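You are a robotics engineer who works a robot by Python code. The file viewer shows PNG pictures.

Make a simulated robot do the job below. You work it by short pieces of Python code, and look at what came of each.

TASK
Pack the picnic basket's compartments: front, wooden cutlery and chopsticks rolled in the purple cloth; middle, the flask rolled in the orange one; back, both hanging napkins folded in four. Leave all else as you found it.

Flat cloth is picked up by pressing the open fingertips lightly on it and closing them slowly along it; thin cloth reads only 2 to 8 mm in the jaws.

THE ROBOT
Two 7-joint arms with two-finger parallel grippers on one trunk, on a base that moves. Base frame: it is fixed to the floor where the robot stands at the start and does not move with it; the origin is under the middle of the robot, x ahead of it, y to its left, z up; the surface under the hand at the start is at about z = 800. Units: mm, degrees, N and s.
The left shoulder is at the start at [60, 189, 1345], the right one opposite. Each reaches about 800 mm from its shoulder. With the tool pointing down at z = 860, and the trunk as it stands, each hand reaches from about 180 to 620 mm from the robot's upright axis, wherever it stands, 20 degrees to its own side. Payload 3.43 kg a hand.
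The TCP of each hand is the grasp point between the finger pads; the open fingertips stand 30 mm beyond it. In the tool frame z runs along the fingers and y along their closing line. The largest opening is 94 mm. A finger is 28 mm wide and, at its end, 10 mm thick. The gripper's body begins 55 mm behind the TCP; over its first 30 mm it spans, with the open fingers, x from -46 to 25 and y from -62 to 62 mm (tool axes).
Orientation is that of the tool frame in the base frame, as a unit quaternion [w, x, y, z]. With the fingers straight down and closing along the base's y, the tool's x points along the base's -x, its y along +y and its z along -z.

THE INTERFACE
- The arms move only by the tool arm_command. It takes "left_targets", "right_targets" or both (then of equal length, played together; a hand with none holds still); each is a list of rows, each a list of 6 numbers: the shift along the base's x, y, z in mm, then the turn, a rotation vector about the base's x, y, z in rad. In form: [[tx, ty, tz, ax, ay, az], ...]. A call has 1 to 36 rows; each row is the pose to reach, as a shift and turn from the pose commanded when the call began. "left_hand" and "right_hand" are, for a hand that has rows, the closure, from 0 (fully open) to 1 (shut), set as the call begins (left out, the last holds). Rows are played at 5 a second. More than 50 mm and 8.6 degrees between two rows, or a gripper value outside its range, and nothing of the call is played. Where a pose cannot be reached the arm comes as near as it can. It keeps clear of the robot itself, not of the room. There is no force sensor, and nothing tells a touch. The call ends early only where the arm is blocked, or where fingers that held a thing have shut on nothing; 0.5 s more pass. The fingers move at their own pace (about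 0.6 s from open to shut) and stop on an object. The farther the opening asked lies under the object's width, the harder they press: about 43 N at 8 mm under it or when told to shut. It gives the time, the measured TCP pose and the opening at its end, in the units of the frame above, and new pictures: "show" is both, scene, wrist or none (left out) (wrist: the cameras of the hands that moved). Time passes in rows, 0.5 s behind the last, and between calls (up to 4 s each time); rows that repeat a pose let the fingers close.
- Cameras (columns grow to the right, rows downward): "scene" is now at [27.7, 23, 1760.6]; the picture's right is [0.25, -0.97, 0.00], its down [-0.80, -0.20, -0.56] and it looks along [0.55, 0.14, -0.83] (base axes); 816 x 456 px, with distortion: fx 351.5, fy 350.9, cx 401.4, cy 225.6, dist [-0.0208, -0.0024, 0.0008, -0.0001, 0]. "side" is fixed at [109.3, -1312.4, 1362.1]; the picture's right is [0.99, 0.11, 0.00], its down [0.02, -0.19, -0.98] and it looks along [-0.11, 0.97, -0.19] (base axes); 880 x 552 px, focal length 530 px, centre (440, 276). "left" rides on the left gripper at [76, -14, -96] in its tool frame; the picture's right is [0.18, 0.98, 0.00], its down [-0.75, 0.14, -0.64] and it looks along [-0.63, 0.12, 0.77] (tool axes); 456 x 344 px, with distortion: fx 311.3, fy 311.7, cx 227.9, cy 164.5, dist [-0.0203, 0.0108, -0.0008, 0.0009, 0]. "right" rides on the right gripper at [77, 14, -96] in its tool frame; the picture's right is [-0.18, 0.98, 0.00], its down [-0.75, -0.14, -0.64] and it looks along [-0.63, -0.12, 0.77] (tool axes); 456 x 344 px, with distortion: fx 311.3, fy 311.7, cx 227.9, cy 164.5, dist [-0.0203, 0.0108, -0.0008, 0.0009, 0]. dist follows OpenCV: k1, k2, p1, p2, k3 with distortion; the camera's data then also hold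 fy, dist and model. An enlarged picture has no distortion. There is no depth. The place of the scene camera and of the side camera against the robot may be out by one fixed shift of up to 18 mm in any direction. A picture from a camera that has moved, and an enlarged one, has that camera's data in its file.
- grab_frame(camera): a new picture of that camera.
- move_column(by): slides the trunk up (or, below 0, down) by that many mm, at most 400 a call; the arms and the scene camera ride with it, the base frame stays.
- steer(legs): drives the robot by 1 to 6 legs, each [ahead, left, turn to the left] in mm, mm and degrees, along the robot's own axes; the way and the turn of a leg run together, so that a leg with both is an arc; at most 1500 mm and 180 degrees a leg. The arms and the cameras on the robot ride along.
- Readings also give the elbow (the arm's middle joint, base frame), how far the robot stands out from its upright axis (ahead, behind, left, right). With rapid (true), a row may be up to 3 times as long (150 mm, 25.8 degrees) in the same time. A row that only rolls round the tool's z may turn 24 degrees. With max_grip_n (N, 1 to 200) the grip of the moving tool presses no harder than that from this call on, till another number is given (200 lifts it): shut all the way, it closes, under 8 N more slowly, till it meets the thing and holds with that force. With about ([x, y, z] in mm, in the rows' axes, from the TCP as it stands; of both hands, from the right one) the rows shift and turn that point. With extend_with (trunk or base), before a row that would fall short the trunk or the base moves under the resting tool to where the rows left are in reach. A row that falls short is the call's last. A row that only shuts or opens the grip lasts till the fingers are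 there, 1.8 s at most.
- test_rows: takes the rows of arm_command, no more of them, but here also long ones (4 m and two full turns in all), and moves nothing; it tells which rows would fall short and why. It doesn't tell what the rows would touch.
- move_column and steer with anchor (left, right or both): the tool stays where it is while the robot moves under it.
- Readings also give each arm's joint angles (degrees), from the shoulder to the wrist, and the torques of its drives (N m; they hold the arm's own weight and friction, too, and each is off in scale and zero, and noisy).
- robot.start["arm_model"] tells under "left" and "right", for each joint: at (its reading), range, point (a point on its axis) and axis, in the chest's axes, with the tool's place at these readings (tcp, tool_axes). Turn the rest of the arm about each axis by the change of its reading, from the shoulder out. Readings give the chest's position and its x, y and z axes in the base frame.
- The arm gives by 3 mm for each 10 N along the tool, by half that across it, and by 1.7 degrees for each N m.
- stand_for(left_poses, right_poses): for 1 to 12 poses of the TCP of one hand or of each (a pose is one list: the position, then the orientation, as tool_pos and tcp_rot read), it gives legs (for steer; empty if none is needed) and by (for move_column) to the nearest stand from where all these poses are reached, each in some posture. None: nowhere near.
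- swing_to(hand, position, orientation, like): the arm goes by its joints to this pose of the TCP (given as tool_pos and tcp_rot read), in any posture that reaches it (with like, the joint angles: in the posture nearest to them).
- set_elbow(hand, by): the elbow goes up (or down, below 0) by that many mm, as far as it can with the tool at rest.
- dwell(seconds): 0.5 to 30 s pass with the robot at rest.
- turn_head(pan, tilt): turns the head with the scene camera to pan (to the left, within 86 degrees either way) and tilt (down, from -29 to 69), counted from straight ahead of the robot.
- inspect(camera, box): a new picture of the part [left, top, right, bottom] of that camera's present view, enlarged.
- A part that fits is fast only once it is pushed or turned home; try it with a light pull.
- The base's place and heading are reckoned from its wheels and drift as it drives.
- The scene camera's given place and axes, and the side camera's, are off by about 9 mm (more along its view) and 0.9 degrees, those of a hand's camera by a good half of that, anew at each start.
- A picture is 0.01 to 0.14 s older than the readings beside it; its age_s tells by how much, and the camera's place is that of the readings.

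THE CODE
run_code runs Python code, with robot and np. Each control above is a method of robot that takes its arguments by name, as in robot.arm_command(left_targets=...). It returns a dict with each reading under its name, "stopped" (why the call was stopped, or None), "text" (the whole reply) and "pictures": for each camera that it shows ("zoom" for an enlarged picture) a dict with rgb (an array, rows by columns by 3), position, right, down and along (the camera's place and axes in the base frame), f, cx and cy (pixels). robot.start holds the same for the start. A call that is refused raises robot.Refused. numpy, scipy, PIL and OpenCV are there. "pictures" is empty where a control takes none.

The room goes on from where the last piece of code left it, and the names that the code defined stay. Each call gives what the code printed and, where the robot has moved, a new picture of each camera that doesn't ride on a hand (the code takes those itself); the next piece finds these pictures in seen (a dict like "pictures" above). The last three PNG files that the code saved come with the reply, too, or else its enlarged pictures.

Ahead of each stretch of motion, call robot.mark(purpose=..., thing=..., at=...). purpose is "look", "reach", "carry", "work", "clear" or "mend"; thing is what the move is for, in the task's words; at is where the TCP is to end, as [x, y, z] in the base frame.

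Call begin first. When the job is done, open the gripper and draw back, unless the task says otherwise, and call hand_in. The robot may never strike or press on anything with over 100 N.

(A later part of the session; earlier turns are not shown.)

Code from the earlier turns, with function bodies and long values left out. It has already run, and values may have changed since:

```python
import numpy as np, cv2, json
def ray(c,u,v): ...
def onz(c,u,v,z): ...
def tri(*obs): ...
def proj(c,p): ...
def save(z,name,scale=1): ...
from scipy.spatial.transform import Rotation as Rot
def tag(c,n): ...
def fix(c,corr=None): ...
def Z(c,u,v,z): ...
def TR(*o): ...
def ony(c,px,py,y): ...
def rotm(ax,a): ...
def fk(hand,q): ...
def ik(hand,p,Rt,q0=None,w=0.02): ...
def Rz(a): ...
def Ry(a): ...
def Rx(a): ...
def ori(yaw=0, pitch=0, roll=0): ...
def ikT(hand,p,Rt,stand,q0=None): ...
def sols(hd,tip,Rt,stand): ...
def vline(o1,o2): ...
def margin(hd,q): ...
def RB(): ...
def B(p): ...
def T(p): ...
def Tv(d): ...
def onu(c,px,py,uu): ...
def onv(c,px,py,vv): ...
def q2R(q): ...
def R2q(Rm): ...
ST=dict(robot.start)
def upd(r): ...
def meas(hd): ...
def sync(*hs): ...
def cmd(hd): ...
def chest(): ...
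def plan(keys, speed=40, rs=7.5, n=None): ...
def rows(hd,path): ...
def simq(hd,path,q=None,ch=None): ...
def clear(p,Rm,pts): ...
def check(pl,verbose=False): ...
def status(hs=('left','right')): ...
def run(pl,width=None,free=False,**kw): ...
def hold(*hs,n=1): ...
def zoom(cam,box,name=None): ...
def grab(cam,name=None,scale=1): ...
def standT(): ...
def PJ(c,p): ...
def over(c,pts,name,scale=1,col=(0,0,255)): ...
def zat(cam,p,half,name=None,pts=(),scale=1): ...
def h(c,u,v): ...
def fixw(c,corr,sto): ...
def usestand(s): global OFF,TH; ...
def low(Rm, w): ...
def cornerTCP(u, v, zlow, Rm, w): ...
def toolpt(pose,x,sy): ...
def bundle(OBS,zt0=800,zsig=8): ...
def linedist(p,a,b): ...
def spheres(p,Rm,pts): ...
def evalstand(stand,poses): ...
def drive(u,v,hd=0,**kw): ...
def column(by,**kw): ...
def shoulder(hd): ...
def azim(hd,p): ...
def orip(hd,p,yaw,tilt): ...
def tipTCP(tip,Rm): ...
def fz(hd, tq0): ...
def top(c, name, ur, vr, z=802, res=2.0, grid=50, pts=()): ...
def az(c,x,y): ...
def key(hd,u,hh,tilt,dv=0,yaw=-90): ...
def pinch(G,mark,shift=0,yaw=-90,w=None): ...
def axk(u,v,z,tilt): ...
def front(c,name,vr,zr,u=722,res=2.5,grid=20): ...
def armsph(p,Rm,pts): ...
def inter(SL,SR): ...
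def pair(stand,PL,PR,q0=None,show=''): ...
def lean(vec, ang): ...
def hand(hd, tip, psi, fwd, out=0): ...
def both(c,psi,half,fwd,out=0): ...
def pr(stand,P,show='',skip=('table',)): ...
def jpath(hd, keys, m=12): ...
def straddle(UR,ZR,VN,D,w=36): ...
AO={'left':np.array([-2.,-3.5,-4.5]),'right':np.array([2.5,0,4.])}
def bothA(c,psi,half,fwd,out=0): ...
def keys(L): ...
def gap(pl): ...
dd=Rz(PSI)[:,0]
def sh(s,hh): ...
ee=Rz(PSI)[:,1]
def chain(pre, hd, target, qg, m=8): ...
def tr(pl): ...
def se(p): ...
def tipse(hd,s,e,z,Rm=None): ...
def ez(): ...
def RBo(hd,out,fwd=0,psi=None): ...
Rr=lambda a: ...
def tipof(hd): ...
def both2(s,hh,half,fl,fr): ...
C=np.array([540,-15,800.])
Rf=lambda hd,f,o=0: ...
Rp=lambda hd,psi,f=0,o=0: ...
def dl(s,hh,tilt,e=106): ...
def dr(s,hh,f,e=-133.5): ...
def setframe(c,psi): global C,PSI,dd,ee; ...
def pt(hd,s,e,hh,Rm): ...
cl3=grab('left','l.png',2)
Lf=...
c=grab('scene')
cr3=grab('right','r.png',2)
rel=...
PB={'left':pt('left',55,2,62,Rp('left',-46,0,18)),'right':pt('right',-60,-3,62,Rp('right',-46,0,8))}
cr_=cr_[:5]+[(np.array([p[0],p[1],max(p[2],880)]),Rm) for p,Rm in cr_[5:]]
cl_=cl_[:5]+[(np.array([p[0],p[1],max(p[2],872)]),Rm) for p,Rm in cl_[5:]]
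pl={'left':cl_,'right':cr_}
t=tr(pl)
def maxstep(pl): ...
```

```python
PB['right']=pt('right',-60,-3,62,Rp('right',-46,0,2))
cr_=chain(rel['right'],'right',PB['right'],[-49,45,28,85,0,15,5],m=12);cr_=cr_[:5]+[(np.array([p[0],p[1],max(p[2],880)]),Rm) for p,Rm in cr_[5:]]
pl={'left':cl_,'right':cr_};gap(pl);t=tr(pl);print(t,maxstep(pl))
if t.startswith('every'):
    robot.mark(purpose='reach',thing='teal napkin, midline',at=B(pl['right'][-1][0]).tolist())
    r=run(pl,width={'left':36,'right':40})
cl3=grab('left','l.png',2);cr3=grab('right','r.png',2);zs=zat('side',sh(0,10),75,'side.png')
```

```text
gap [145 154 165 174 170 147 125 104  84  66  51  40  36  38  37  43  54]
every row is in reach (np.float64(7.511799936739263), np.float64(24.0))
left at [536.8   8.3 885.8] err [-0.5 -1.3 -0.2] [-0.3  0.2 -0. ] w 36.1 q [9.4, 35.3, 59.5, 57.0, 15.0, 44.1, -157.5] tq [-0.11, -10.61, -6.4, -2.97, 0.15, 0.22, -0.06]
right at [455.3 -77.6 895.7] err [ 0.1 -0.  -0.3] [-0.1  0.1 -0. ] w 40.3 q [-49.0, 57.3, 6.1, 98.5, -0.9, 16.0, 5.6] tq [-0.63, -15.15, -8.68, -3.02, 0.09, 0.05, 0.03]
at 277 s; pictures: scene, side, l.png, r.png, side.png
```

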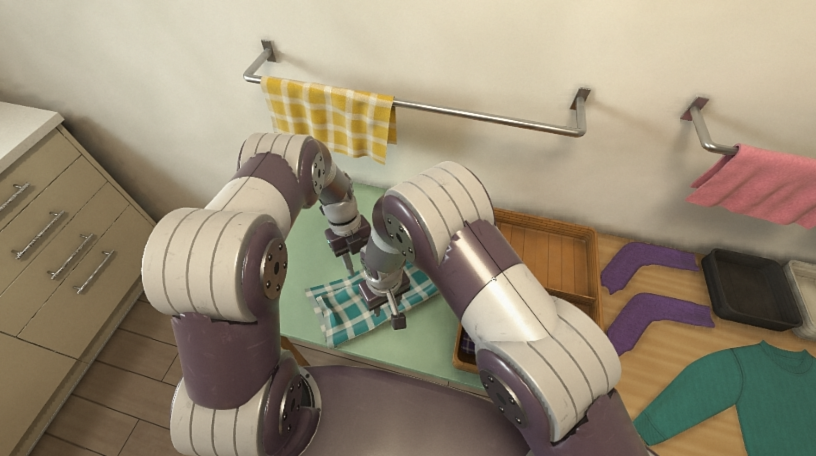

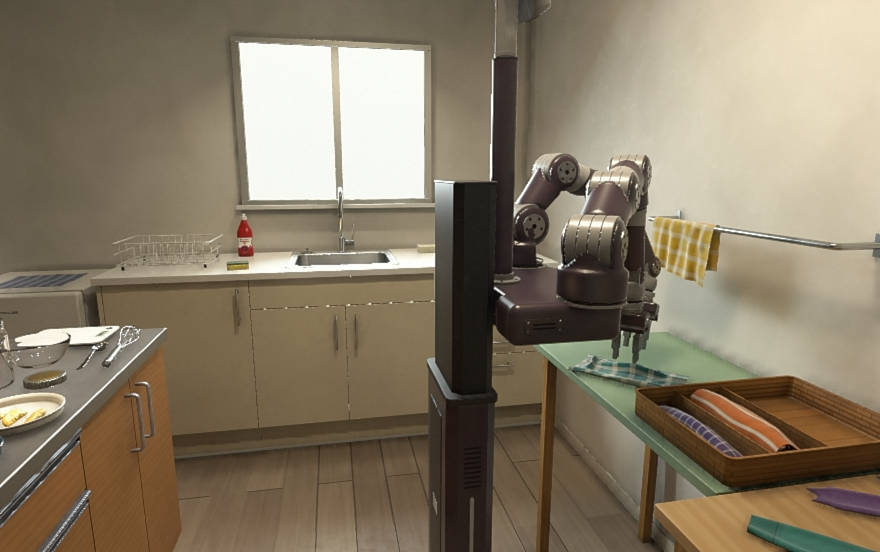

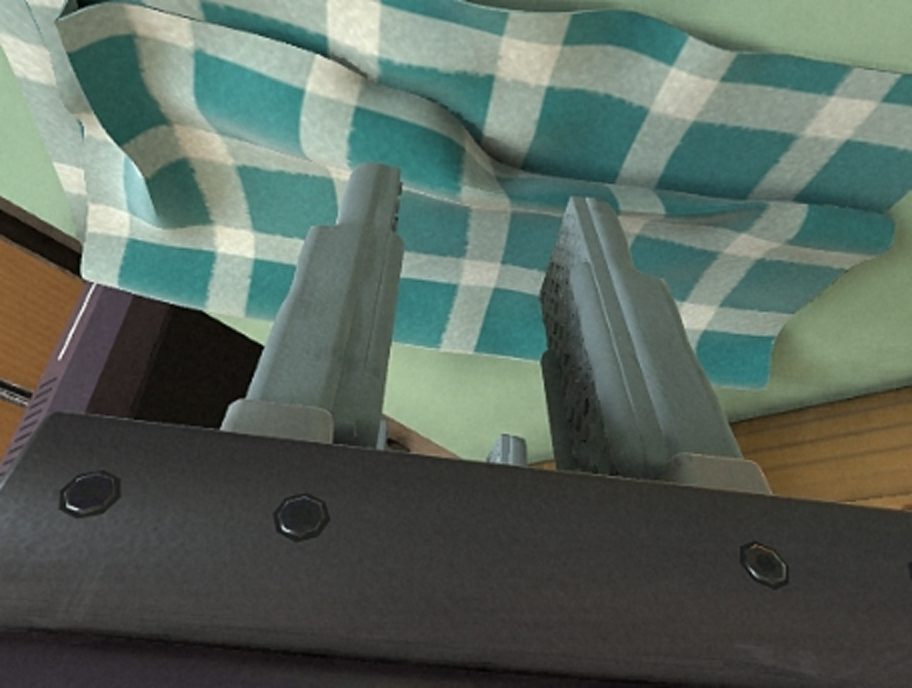

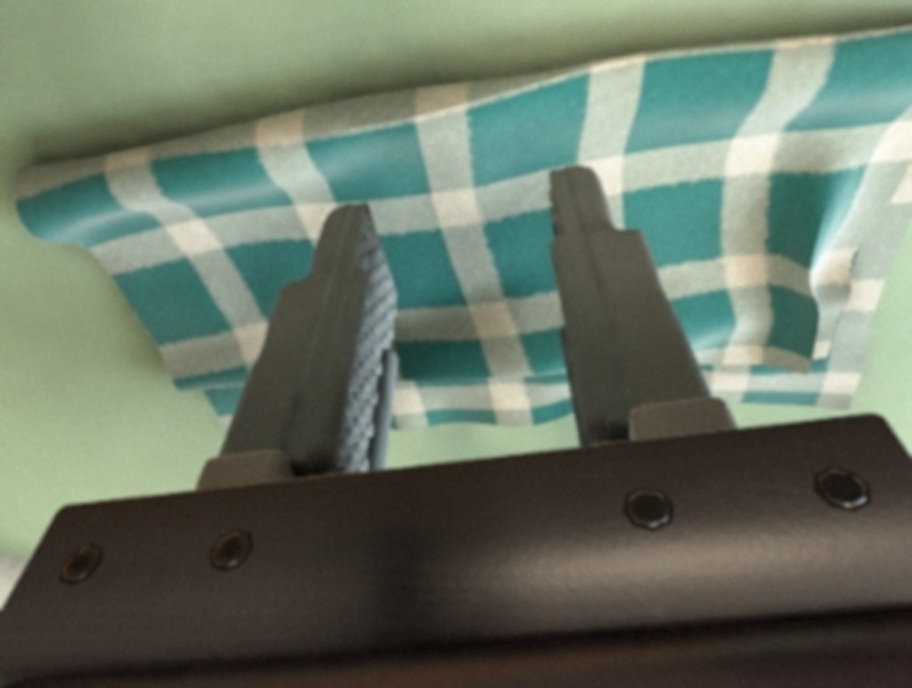

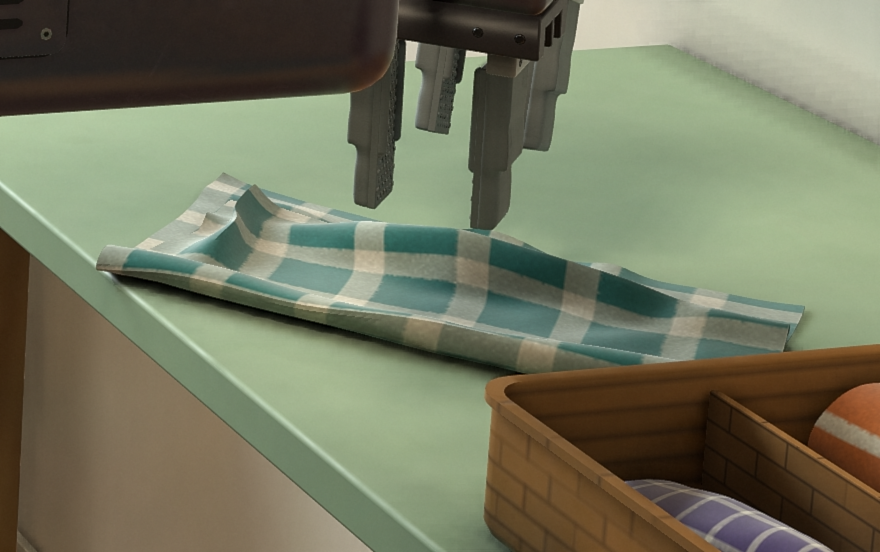

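```python
z=zoom('left',[150,10,350,160],'l.png');z2=zoom('left',[300,30,456,147],'l2.png')
for nm,x,y,zz in(('top edge s4 L',470,137,803),('top edge s4 R',497,165,801),('crest s4',485,205,820),('top edge s3',340,63,810),('h6 s4',480,272,805),('low edge s4 L',512,10,803),('low edge s4 R',572,12,808),('low s5',690,37,803),('low h1 s4',525,62,800)): print(nm,se(Z(*h(cl3,x,y),zz)-AO['left']))
for nm,x,y,zz in(('crease s4 R',416,90,812),('crease s4 L',467,84,812),('h5 s4',452,208,808),('h6 s4',492,322,810)): print('R',nm,se(Z(*h(cr3,x,y),zz)-AO['right']))
zs=zat('side',sh(20,10)-50*ee,38,'side.png')
```

```text
top edge s4 L [ 34.7   2.4 807.5]
top edge s4 R [ 23.7  -8.4 805.5]
crest s4 [ 24.7  -4.8 824.5]
top edge s3 [ 57.3  40.6 814.5]
h6 s4 [-27.2 -13.3 809.5]
low edge s4 L [ 75.7  -0.5 807.5]
low edge s4 R [ 80.9 -13.9 812.5]
low s5 [ 77.7 -46.3 807.5]
low h1 s4 [ 60.4  -7.9 804.5]
R crease s4 R [-77.5 -14.9 808. ]
R crease s4 L [-76.4  -0.1 808. ]
R h5 s4 [-35.  -12.6 804. ]
R h6 s4 [ 16.1  -6.8 806. ]
at 277 s; pictures: l.png, l2.png, side.png
```

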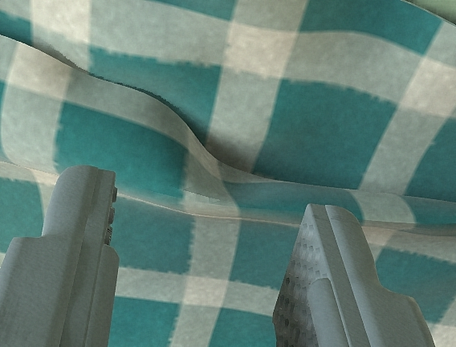

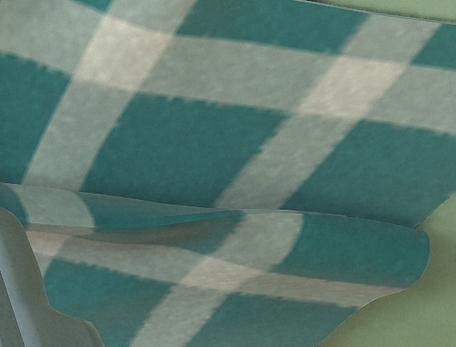

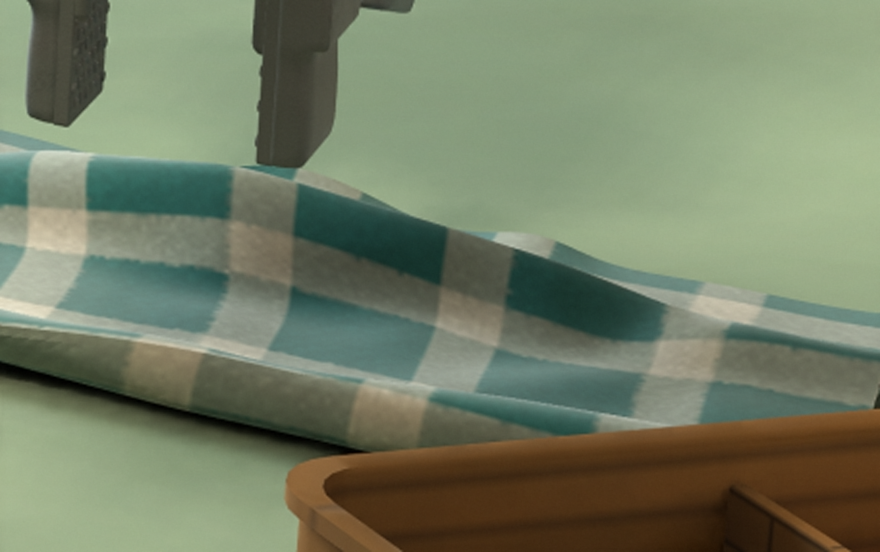

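```python
RLo=Rp('left',-46,0,15)
def tz(hd,s,e,z,Rm): 
    t=C+s*dd+e*ee+AO[hd]*[1,1,0];t[2]=z;return (tipTCP(t,Rm),Rm)
K={'left':[tz('left',s,e,z,RLo) for s,e,z in((46,10,850),(33,19,836),(26,23,821),(25,24,809),(25,24,802.5),(25,24,799.8))],
   'right':[tz('right',s,-3,z,Rp('right',-46,0,2)) for s,z in((-70,866),(-82,862),(-90,858),(-92,856),(-92,856),(-92,856))]}
check(K);gap(K);t=tr(K)
if t.startswith('every'):
    robot.mark(purpose='mend',thing='teal napkin, tucked edge',at=B(K['left'][-1][0]).tolist())
    r=run(K);print(ez())
cl3=grab('left','l.png',2)
```

```text
left 6 rows; err 0.0 end q [   8.7   38.2   66.4   57.4   16.8   31.4 -159.8] max dq [0.6 3.1 3.4 3.  1.1 6.1 1.4] {}
right 6 rows; err 0.0 end q [-49.4  55.5   9.1 103.9  -1.2   9.5   6.4] max dq [0.2 0.9 1.1 2.1 0.2 2.5 0.3] {}
every row is in reach
gap [51 54 59 64 67 68]
left at [499.7   3.  830.6] err [ 0.3 -0.5  1.8] [-0.2  0.2 -0.1] w 36.1 q [8.6, 38.0, 66.1, 57.8, 17.0, 31.8, -160.0] tq [-0.66, -8.21, -4.95, -2.09, 0.01, -0.1, -0.05]
right at [ 431.4 -100.3  886.4] err [-0.8 -0.5  0.4] [-0.   0.1  0.2] w 40.3 q [-49.4, 55.1, 9.4, 104.1, -1.3, 9.4, 6.2] tq [0.28, -14.04, -7.98, -2.05, 0.08, 0.09, 0.03]
{'left': 1.8, 'right': 0.4}
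at 278 s; pictures: scene, side, l.png
```

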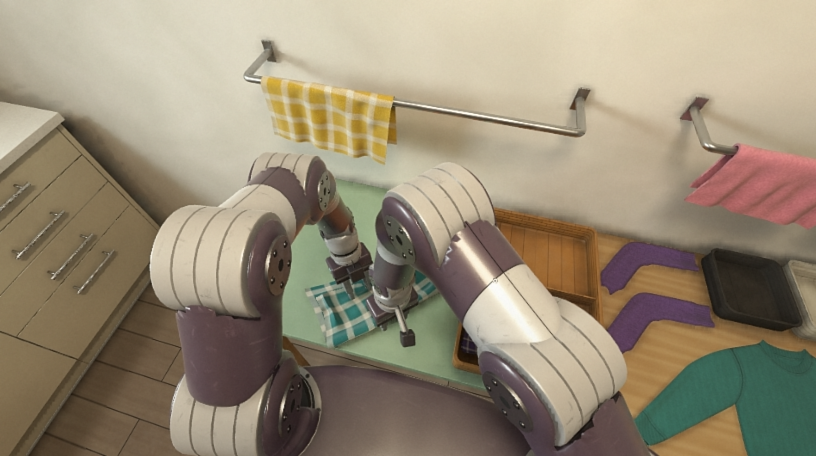

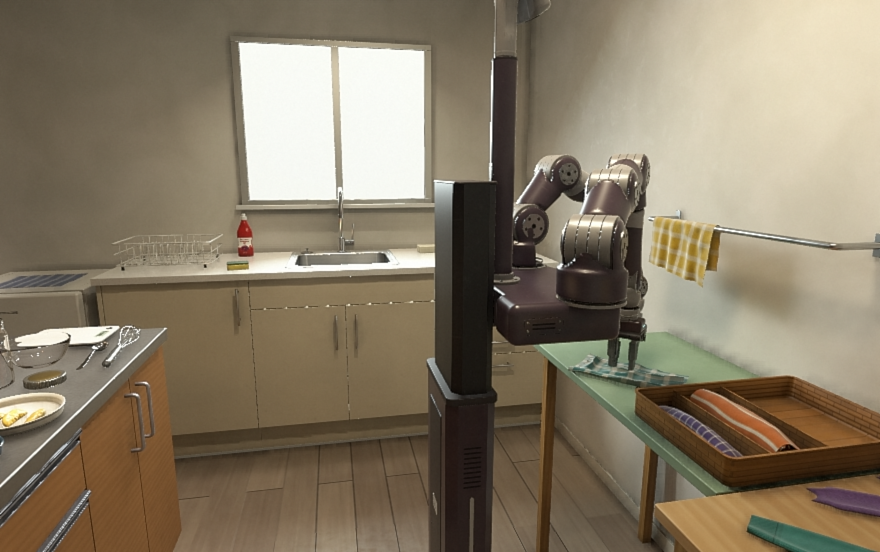

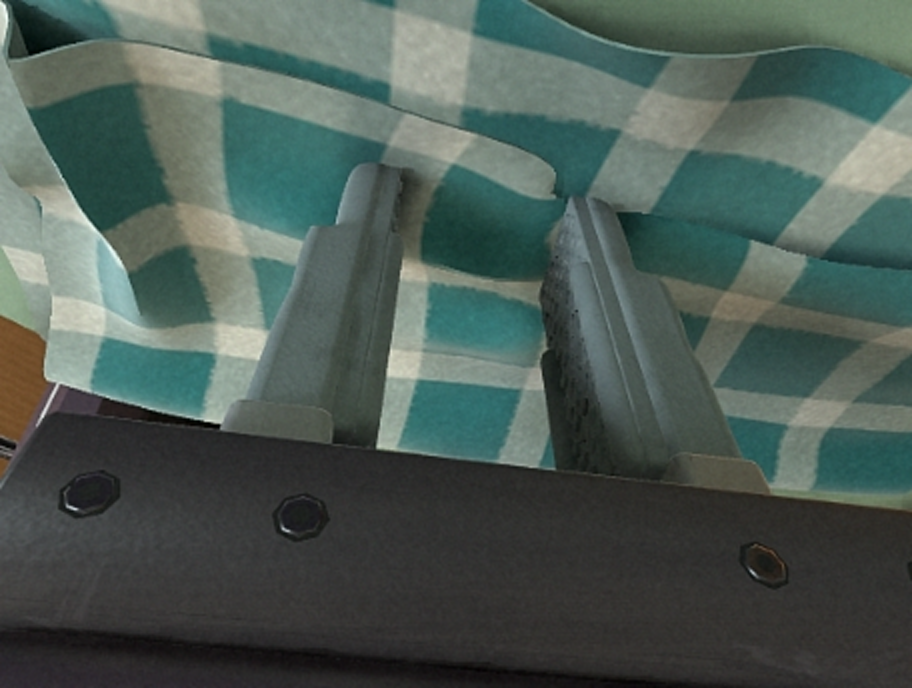

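```python
K={'left':[tz('left',s,e,z,RLo) for s,e,z in((25,25,811),(30,38,815),(33,47,809),(33,47,802),(33,47,799.8))]}
t=tr(K);print(t)
if t.startswith('every'):
    r=run(K);print(ez())
    cl3=grab('left','l0.png',2)
    if ez()['left']>0.9:
        r=run(hold('left',n=6),width={'left':0},max_grip_n=7.5)
        cl3=grab('left','l1.png',2)
        if ST['left_width']>1:
            K={'left':[tz('left',s,e,z,RLo) for s,e,z in((33,47,803),(33,45,815),(33,42,833),(33,38,852),(33,36,862))]}
            r=run(K,width={'left':0},max_grip_n=22)
cl3=grab('left','l.png',2)
```

```text
every row is in reach
left at [489.3  25.1 830.5] err [ 0.1 -0.5  1.7] [-0.3  0.2 -0.1] w 36.1 q [12.4, 37.0, 67.0, 58.9, 15.7, 31.2, -162.7] tq [-0.3, -7.93, -5.18, -2.05, 0.05, 0.07, -0.06]
{'left': 1.7, 'right': 0.4}
left at [489.9  25.3 830.5] err [ 0.7 -0.3  1.7] [-0.3  0.1 -0.2] w 0.0 q [12.5, 36.8, 67.1, 58.9, 15.9, 31.0, -163.0] tq [-0.36, -7.89, -4.33, -1.2, 0.01, 0.16, -0.06]
at 283 s; pictures: scene, side, l0.png, l1.png, l.png
```

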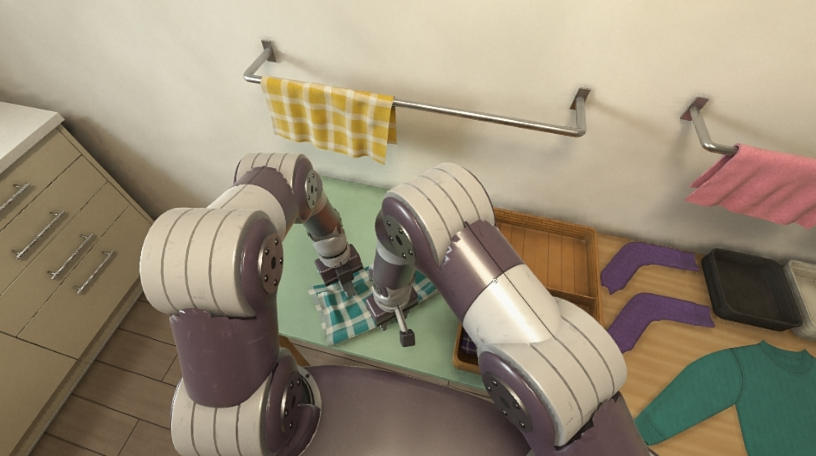

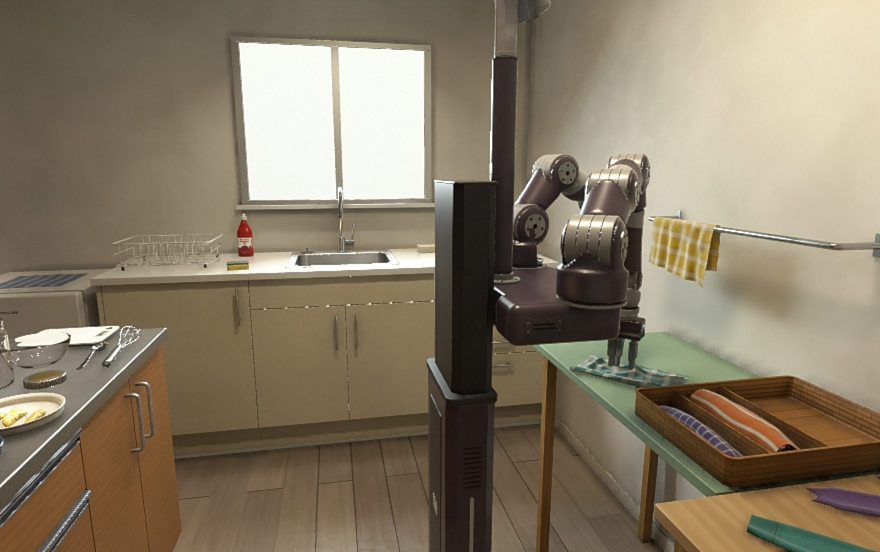

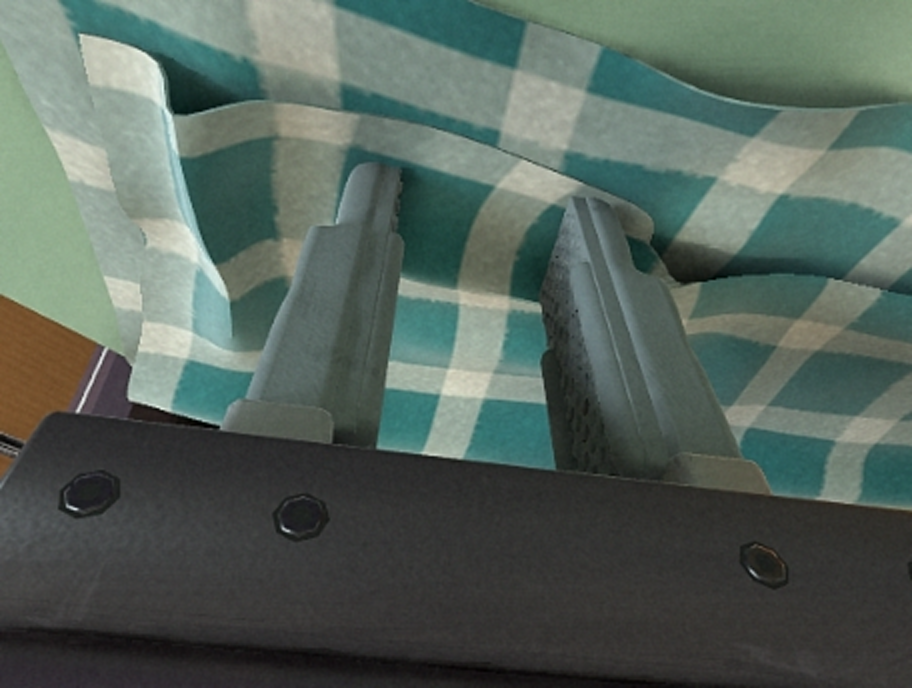

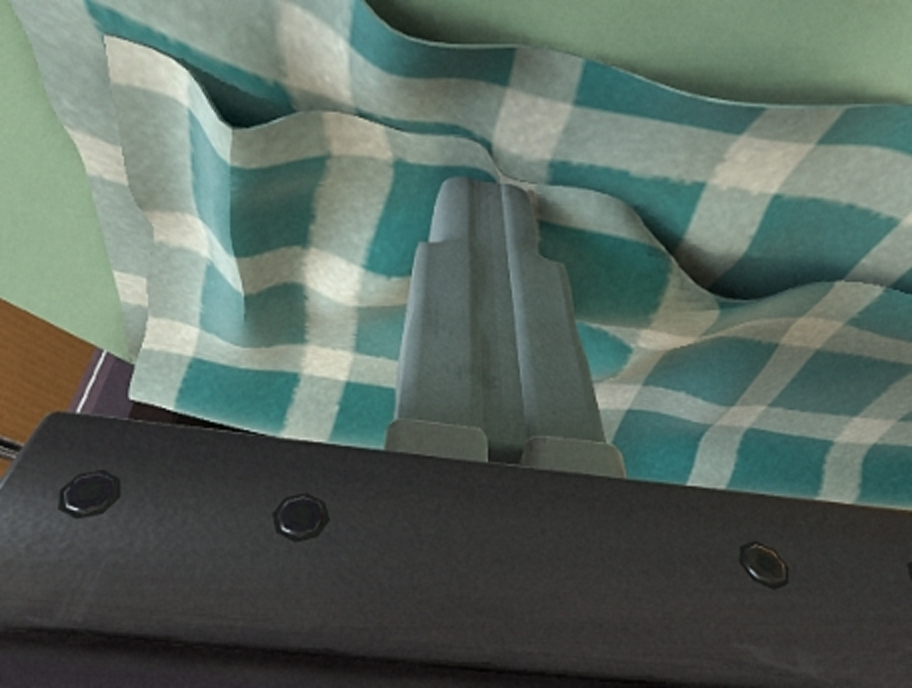

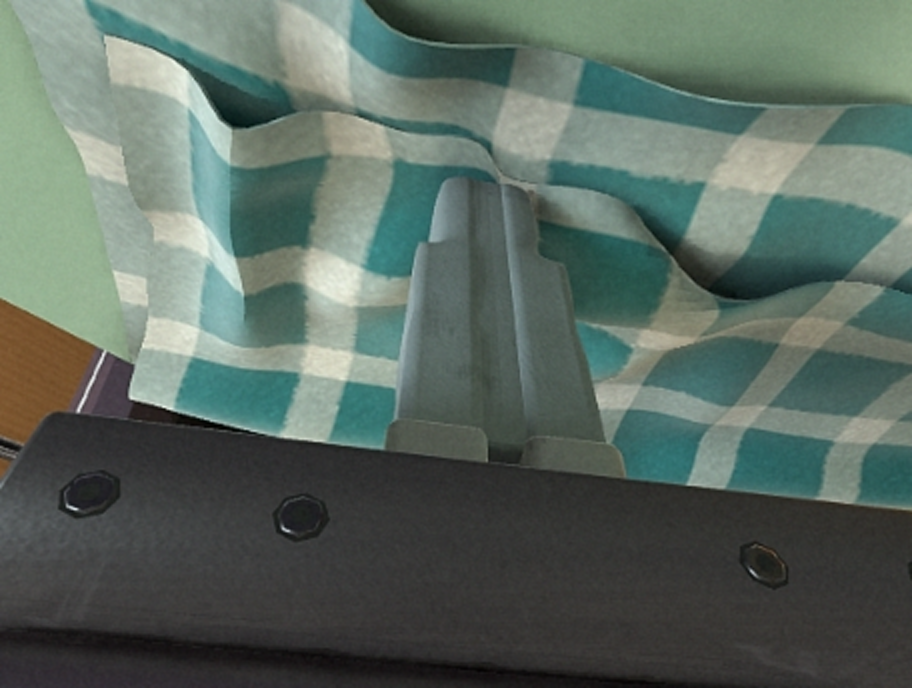

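```python
for nm,x,y,zz in(('low edge s4 L',775,106,800),('low h1 s4 L',705,150,799),('low edge s4 R',850,108,806),('low edge s3 L',522,46,802),('top edge s4 L',660,250,806)): print(nm,se(Z(*h(cl3,x,y),zz)-AO['left']))
RL4=Rp('left',-46,0,5);RR4=Rp('right',-46,0,3)
r=run({'left':[tz('left',33,47,812,RLo),tz('left',38,42,828,Rp('left',-46,0,12))]})
K={'left':[tz('left',s,e,z,Rm) for s,e,z,Rm in((48,24,834,Rp('left',-46,0,8)),(58,8,830,RL4),(61,3,822,RL4))],
   'right':[tz('right',s,e,z,RR4) for s,e,z in((-84,-2,850),(-72,-1,841),(-66,0,833))]}
check(K);gap(K);t=tr(K)
if t.startswith('every'):
    robot.mark(purpose='reach',thing='teal napkin, midline',at=B(K['left'][-1][0]).tolist())
    r=run(K,width={'left':46,'right':46},max_grip_n=25)
cl3=grab('left','l.png',2);cr3=grab('right','r.png',2)
```

```text
low edge s4 L [ 75.7  -0.7 804.5]
low h1 s4 L [ 63.2   6.4 803.5]
low edge s4 R [ 81.4  -9.6 810.5]
low edge s3 L [ 79.2  48.4 806.5]
top edge s4 L [ 40.8   6.8 810.5]
left at [495.4  24.4 857.2] err [ 0.2 -0.1 -0.1] [-0.4  0.1 -0.1] w 0.0 q [11.2, 29.7, 68.1, 63.8, 14.0, 29.3, -159.9] tq [-0.08, -9.25, -6.06, -2.56, 0.08, 0.27, -0.09]
left 3 rows; err 0.0 end q [   5.6   33.4   65.4   60.1    7.3   25.1 -148. ] max dq [3.1 2.6 1.1 2.  3.6 2.6 6.4] {}
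right 3 rows; err 0.0 end q [-49.5  61.4   7.9  96.7  -1.5  10.9   6.7] max dq [0.1 2.7 0.9 3.4 0.6 1.6 0.8] {}
every row is in reach
gap [58 47 43]
left at [536.2   9.9 851.4] err [ 0.   0.1 -0.5] [-0.5  0.1 -0.2] w 46.0 q [5.7, 33.3, 65.2, 60.4, 8.3, 25.2, -149.3] tq [-0.91, -10.31, -6.13, -2.39, 0.1, 0.01, -0.04]
right at [448.2 -79.5 862.8] err [-0.2  0.5 -0.2] [-0.2  0.1  0.2] w 46.4 q [-49.6, 61.1, 8.2, 96.8, -2.0, 11.0, 7.1] tq [-0.16, -15.55, -7.7, -1.96, 0.03, -0.08, -0.01]
at 285 s; pictures: scene, side, l.png, r.png
```

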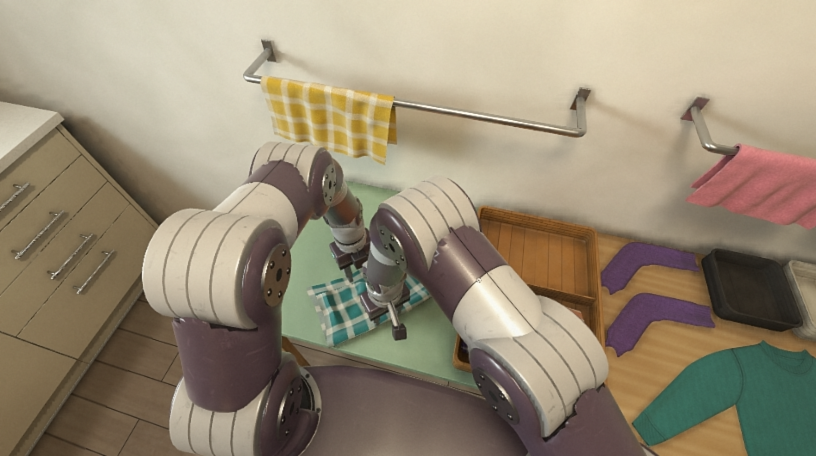

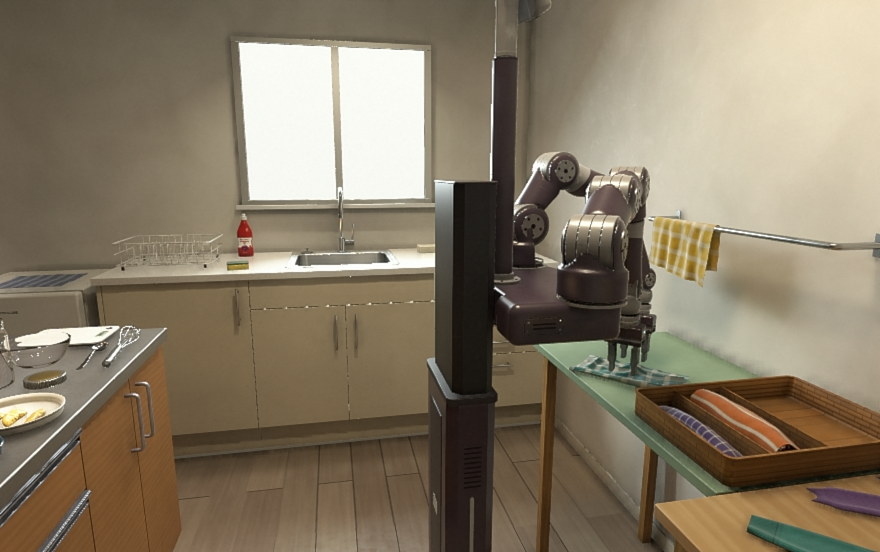

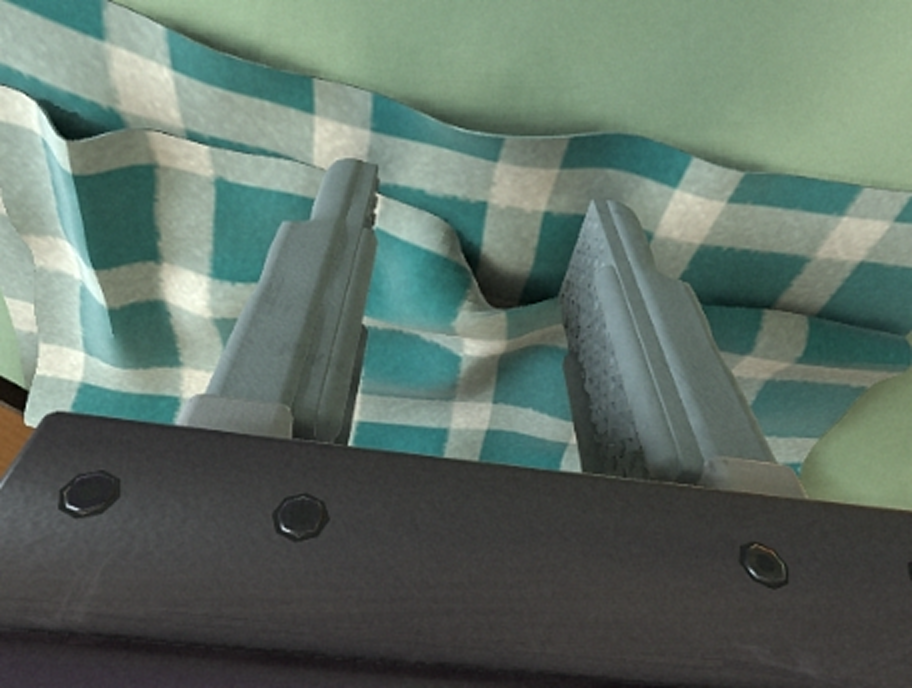

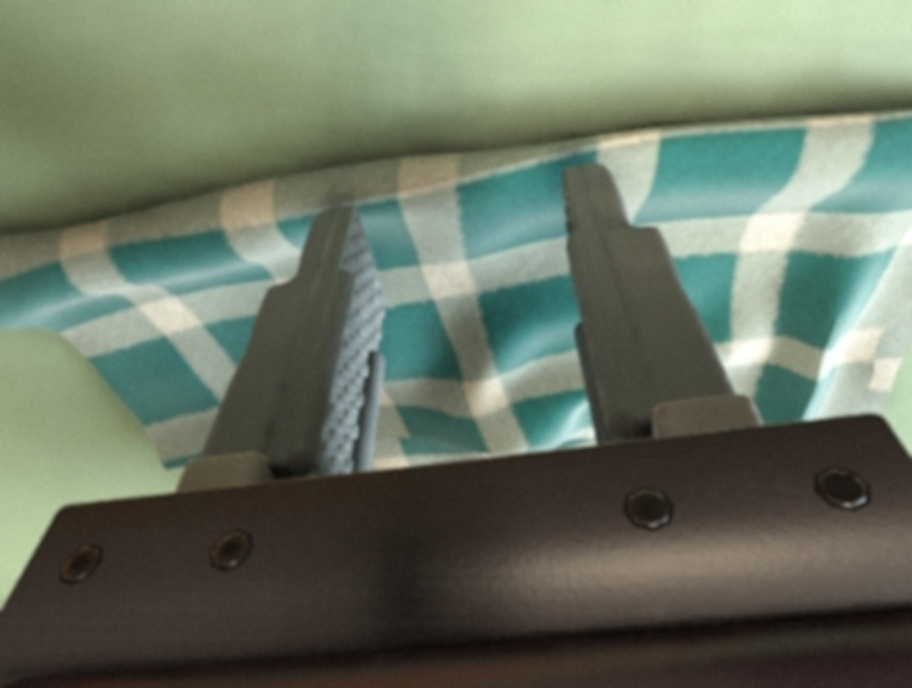

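```python
K={'left':[tz('left',65,3,z,RL4) for z in(813,804,799,796.8)],'right':[tz('right',-65,0,z,RR4) for z in(822,812,806.5,804.2)]}
t=tr(K);print(t)
if t.startswith('every'):
    r=run(K);print(ez())
    cl3=grab('left','l0.png',2)
    if min(ez().values())>0.9:
        robot.mark(purpose='work',thing='teal napkin, second fold',at=B(K['left'][-1][0]).tolist())
        r=run(hold('left','right',n=8),width={'left':0,'right':0},max_grip_n=7.5)
cl3=grab('left','l.png',2);cr3=grab('right','r.png',2)
```

```text
every row is in reach
left at [539.4  12.2 828.4] err [ 0.3 -0.5  1.7] [-0.3  0.1 -0.2] w 46.0 q [6.0, 39.1, 64.2, 56.7, 8.1, 24.3, -149.5] tq [-0.43, -8.96, -5.56, -2.6, 0.0, -0.14, -0.04]
right at [449. -79. 835.] err [-0.1  0.2  0.8] [-0.2 -0.   0.3] w 46.4 q [-49.5, 65.7, 8.8, 93.0, -2.2, 9.6, 7.2] tq [0.1, -14.65, -6.96, -1.92, 0.06, -0.01, 0.04]
{'left': 1.7, 'right': 0.8}
at 287 s; pictures: scene, side, l0.png, l.png, r.png
```

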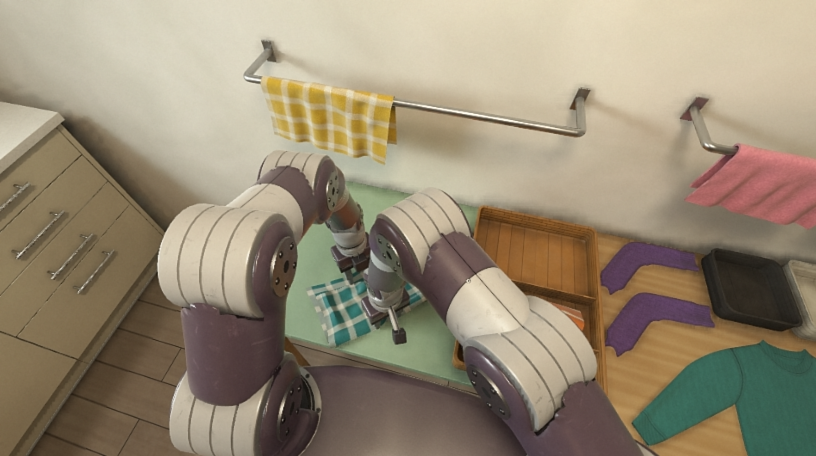

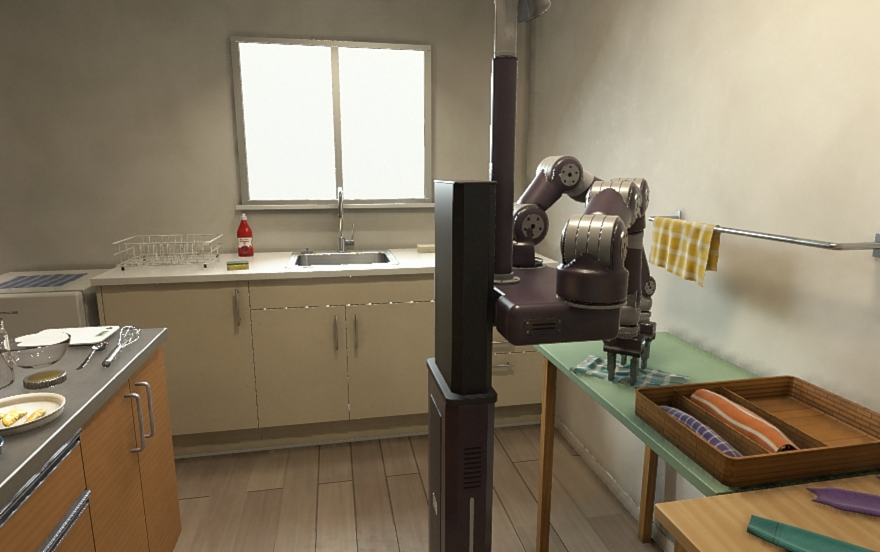

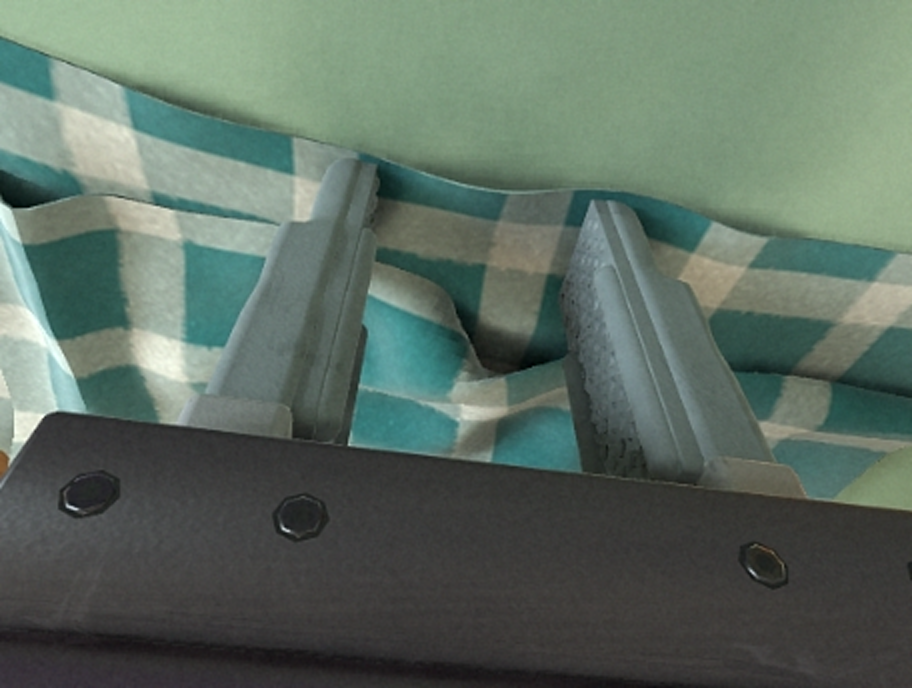

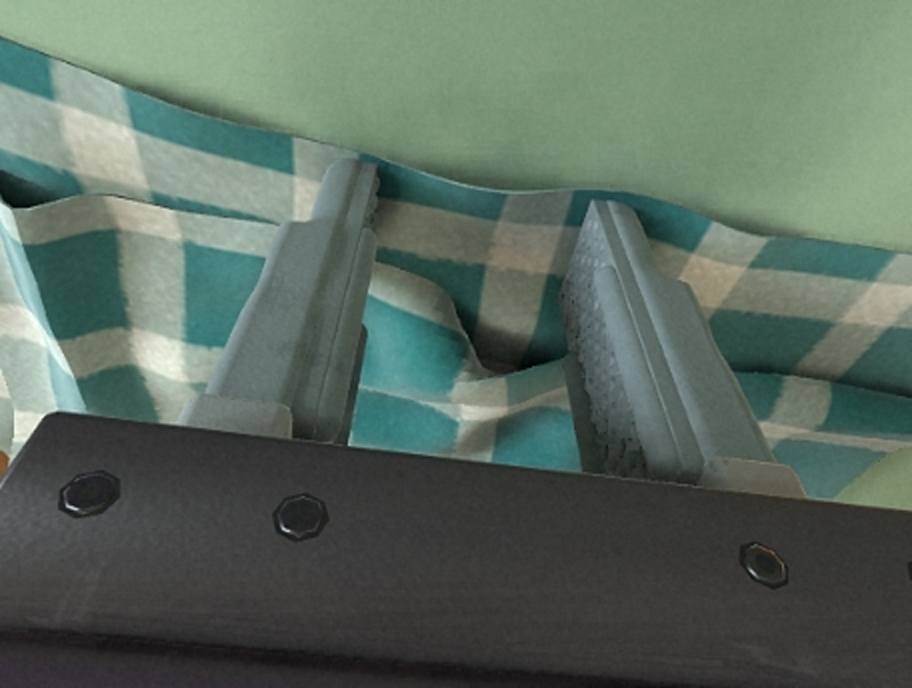

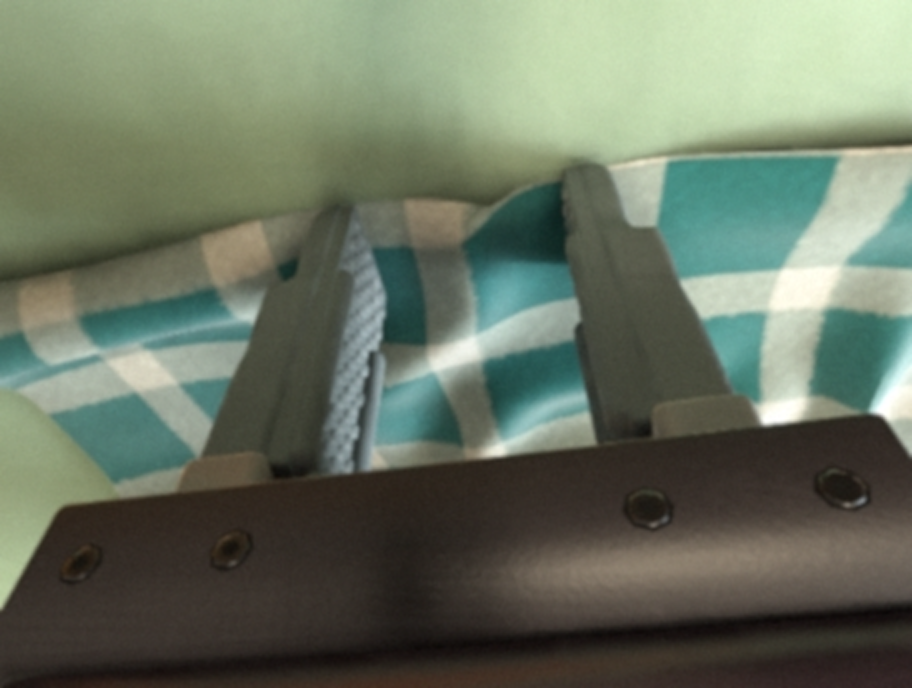

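```python
robot.mark(purpose='work',thing='teal napkin, second fold',at=B(cmd('left')[0]).tolist())
r=run({'left':[cmd('left')]*8,'right':[tz('right',-65,0,803.2,RR4)]*8},width={'left':0,'right':0},max_grip_n=7.5)
cl3=grab('left','l0.png',2)
if min(ST['left_width'],ST['right_width'])>1:
    K={'left':[tz('left',65,3,z,RL4) for z in(799,806,822,845,868,880)],'right':[tz('right',-65,0,z,RR4) for z in(805,813,830,853,876,888)]}
    t=tr(K);print(t)
    if t.startswith('every'): r=run(K,width={'left':0,'right':0},max_grip_n=25)
cl3=grab('left','l.png',2);zs=zat('side',sh(0,40),65,'side.png')
```

```text
left at [539.6  12.6 828.3] err [ 0.6 -0.   1.6] [-0.  -0.2 -0.2] w 12.9 q [5.9, 39.0, 64.2, 56.9, 7.6, 23.9, -148.9] tq [-0.47, -8.66, -5.49, -2.39, -0.04, -0.14, -0.07]
right at [448.5 -79.  834.5] err [-0.6  0.3  1.3] [-0.2 -0.1 -0.1] w 12.2 q [-49.6, 65.7, 8.8, 93.0, -2.7, 9.5, 8.2] tq [0.64, -14.0, -7.04, -1.92, -0.07, 0.19, 0.07]
every row is in reach
left at [539.2  12.5 909.6] err [ 0.1 -0.1 -0.3] [-0.3  0.1 -0.2] w 2.3 q [5.9, 21.8, 65.9, 65.6, 6.4, 30.9, -147.5] tq [-0.2, -10.02, -6.48, -2.86, 0.06, 0.01, -0.05]
right at [449.2 -78.8 918.2] err [0.1 0.5 0.2] [-0.2 -0.2 -0.1] w 1.5 q [-49.8, 52.1, 7.7, 101.7, -2.5, 15.4, 8.1] tq [-0.4, -14.53, -8.09, -2.58, -0.07, -0.08, 0.04]
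at 291 s; pictures: scene, side, l0.png, l.png, side.png
```

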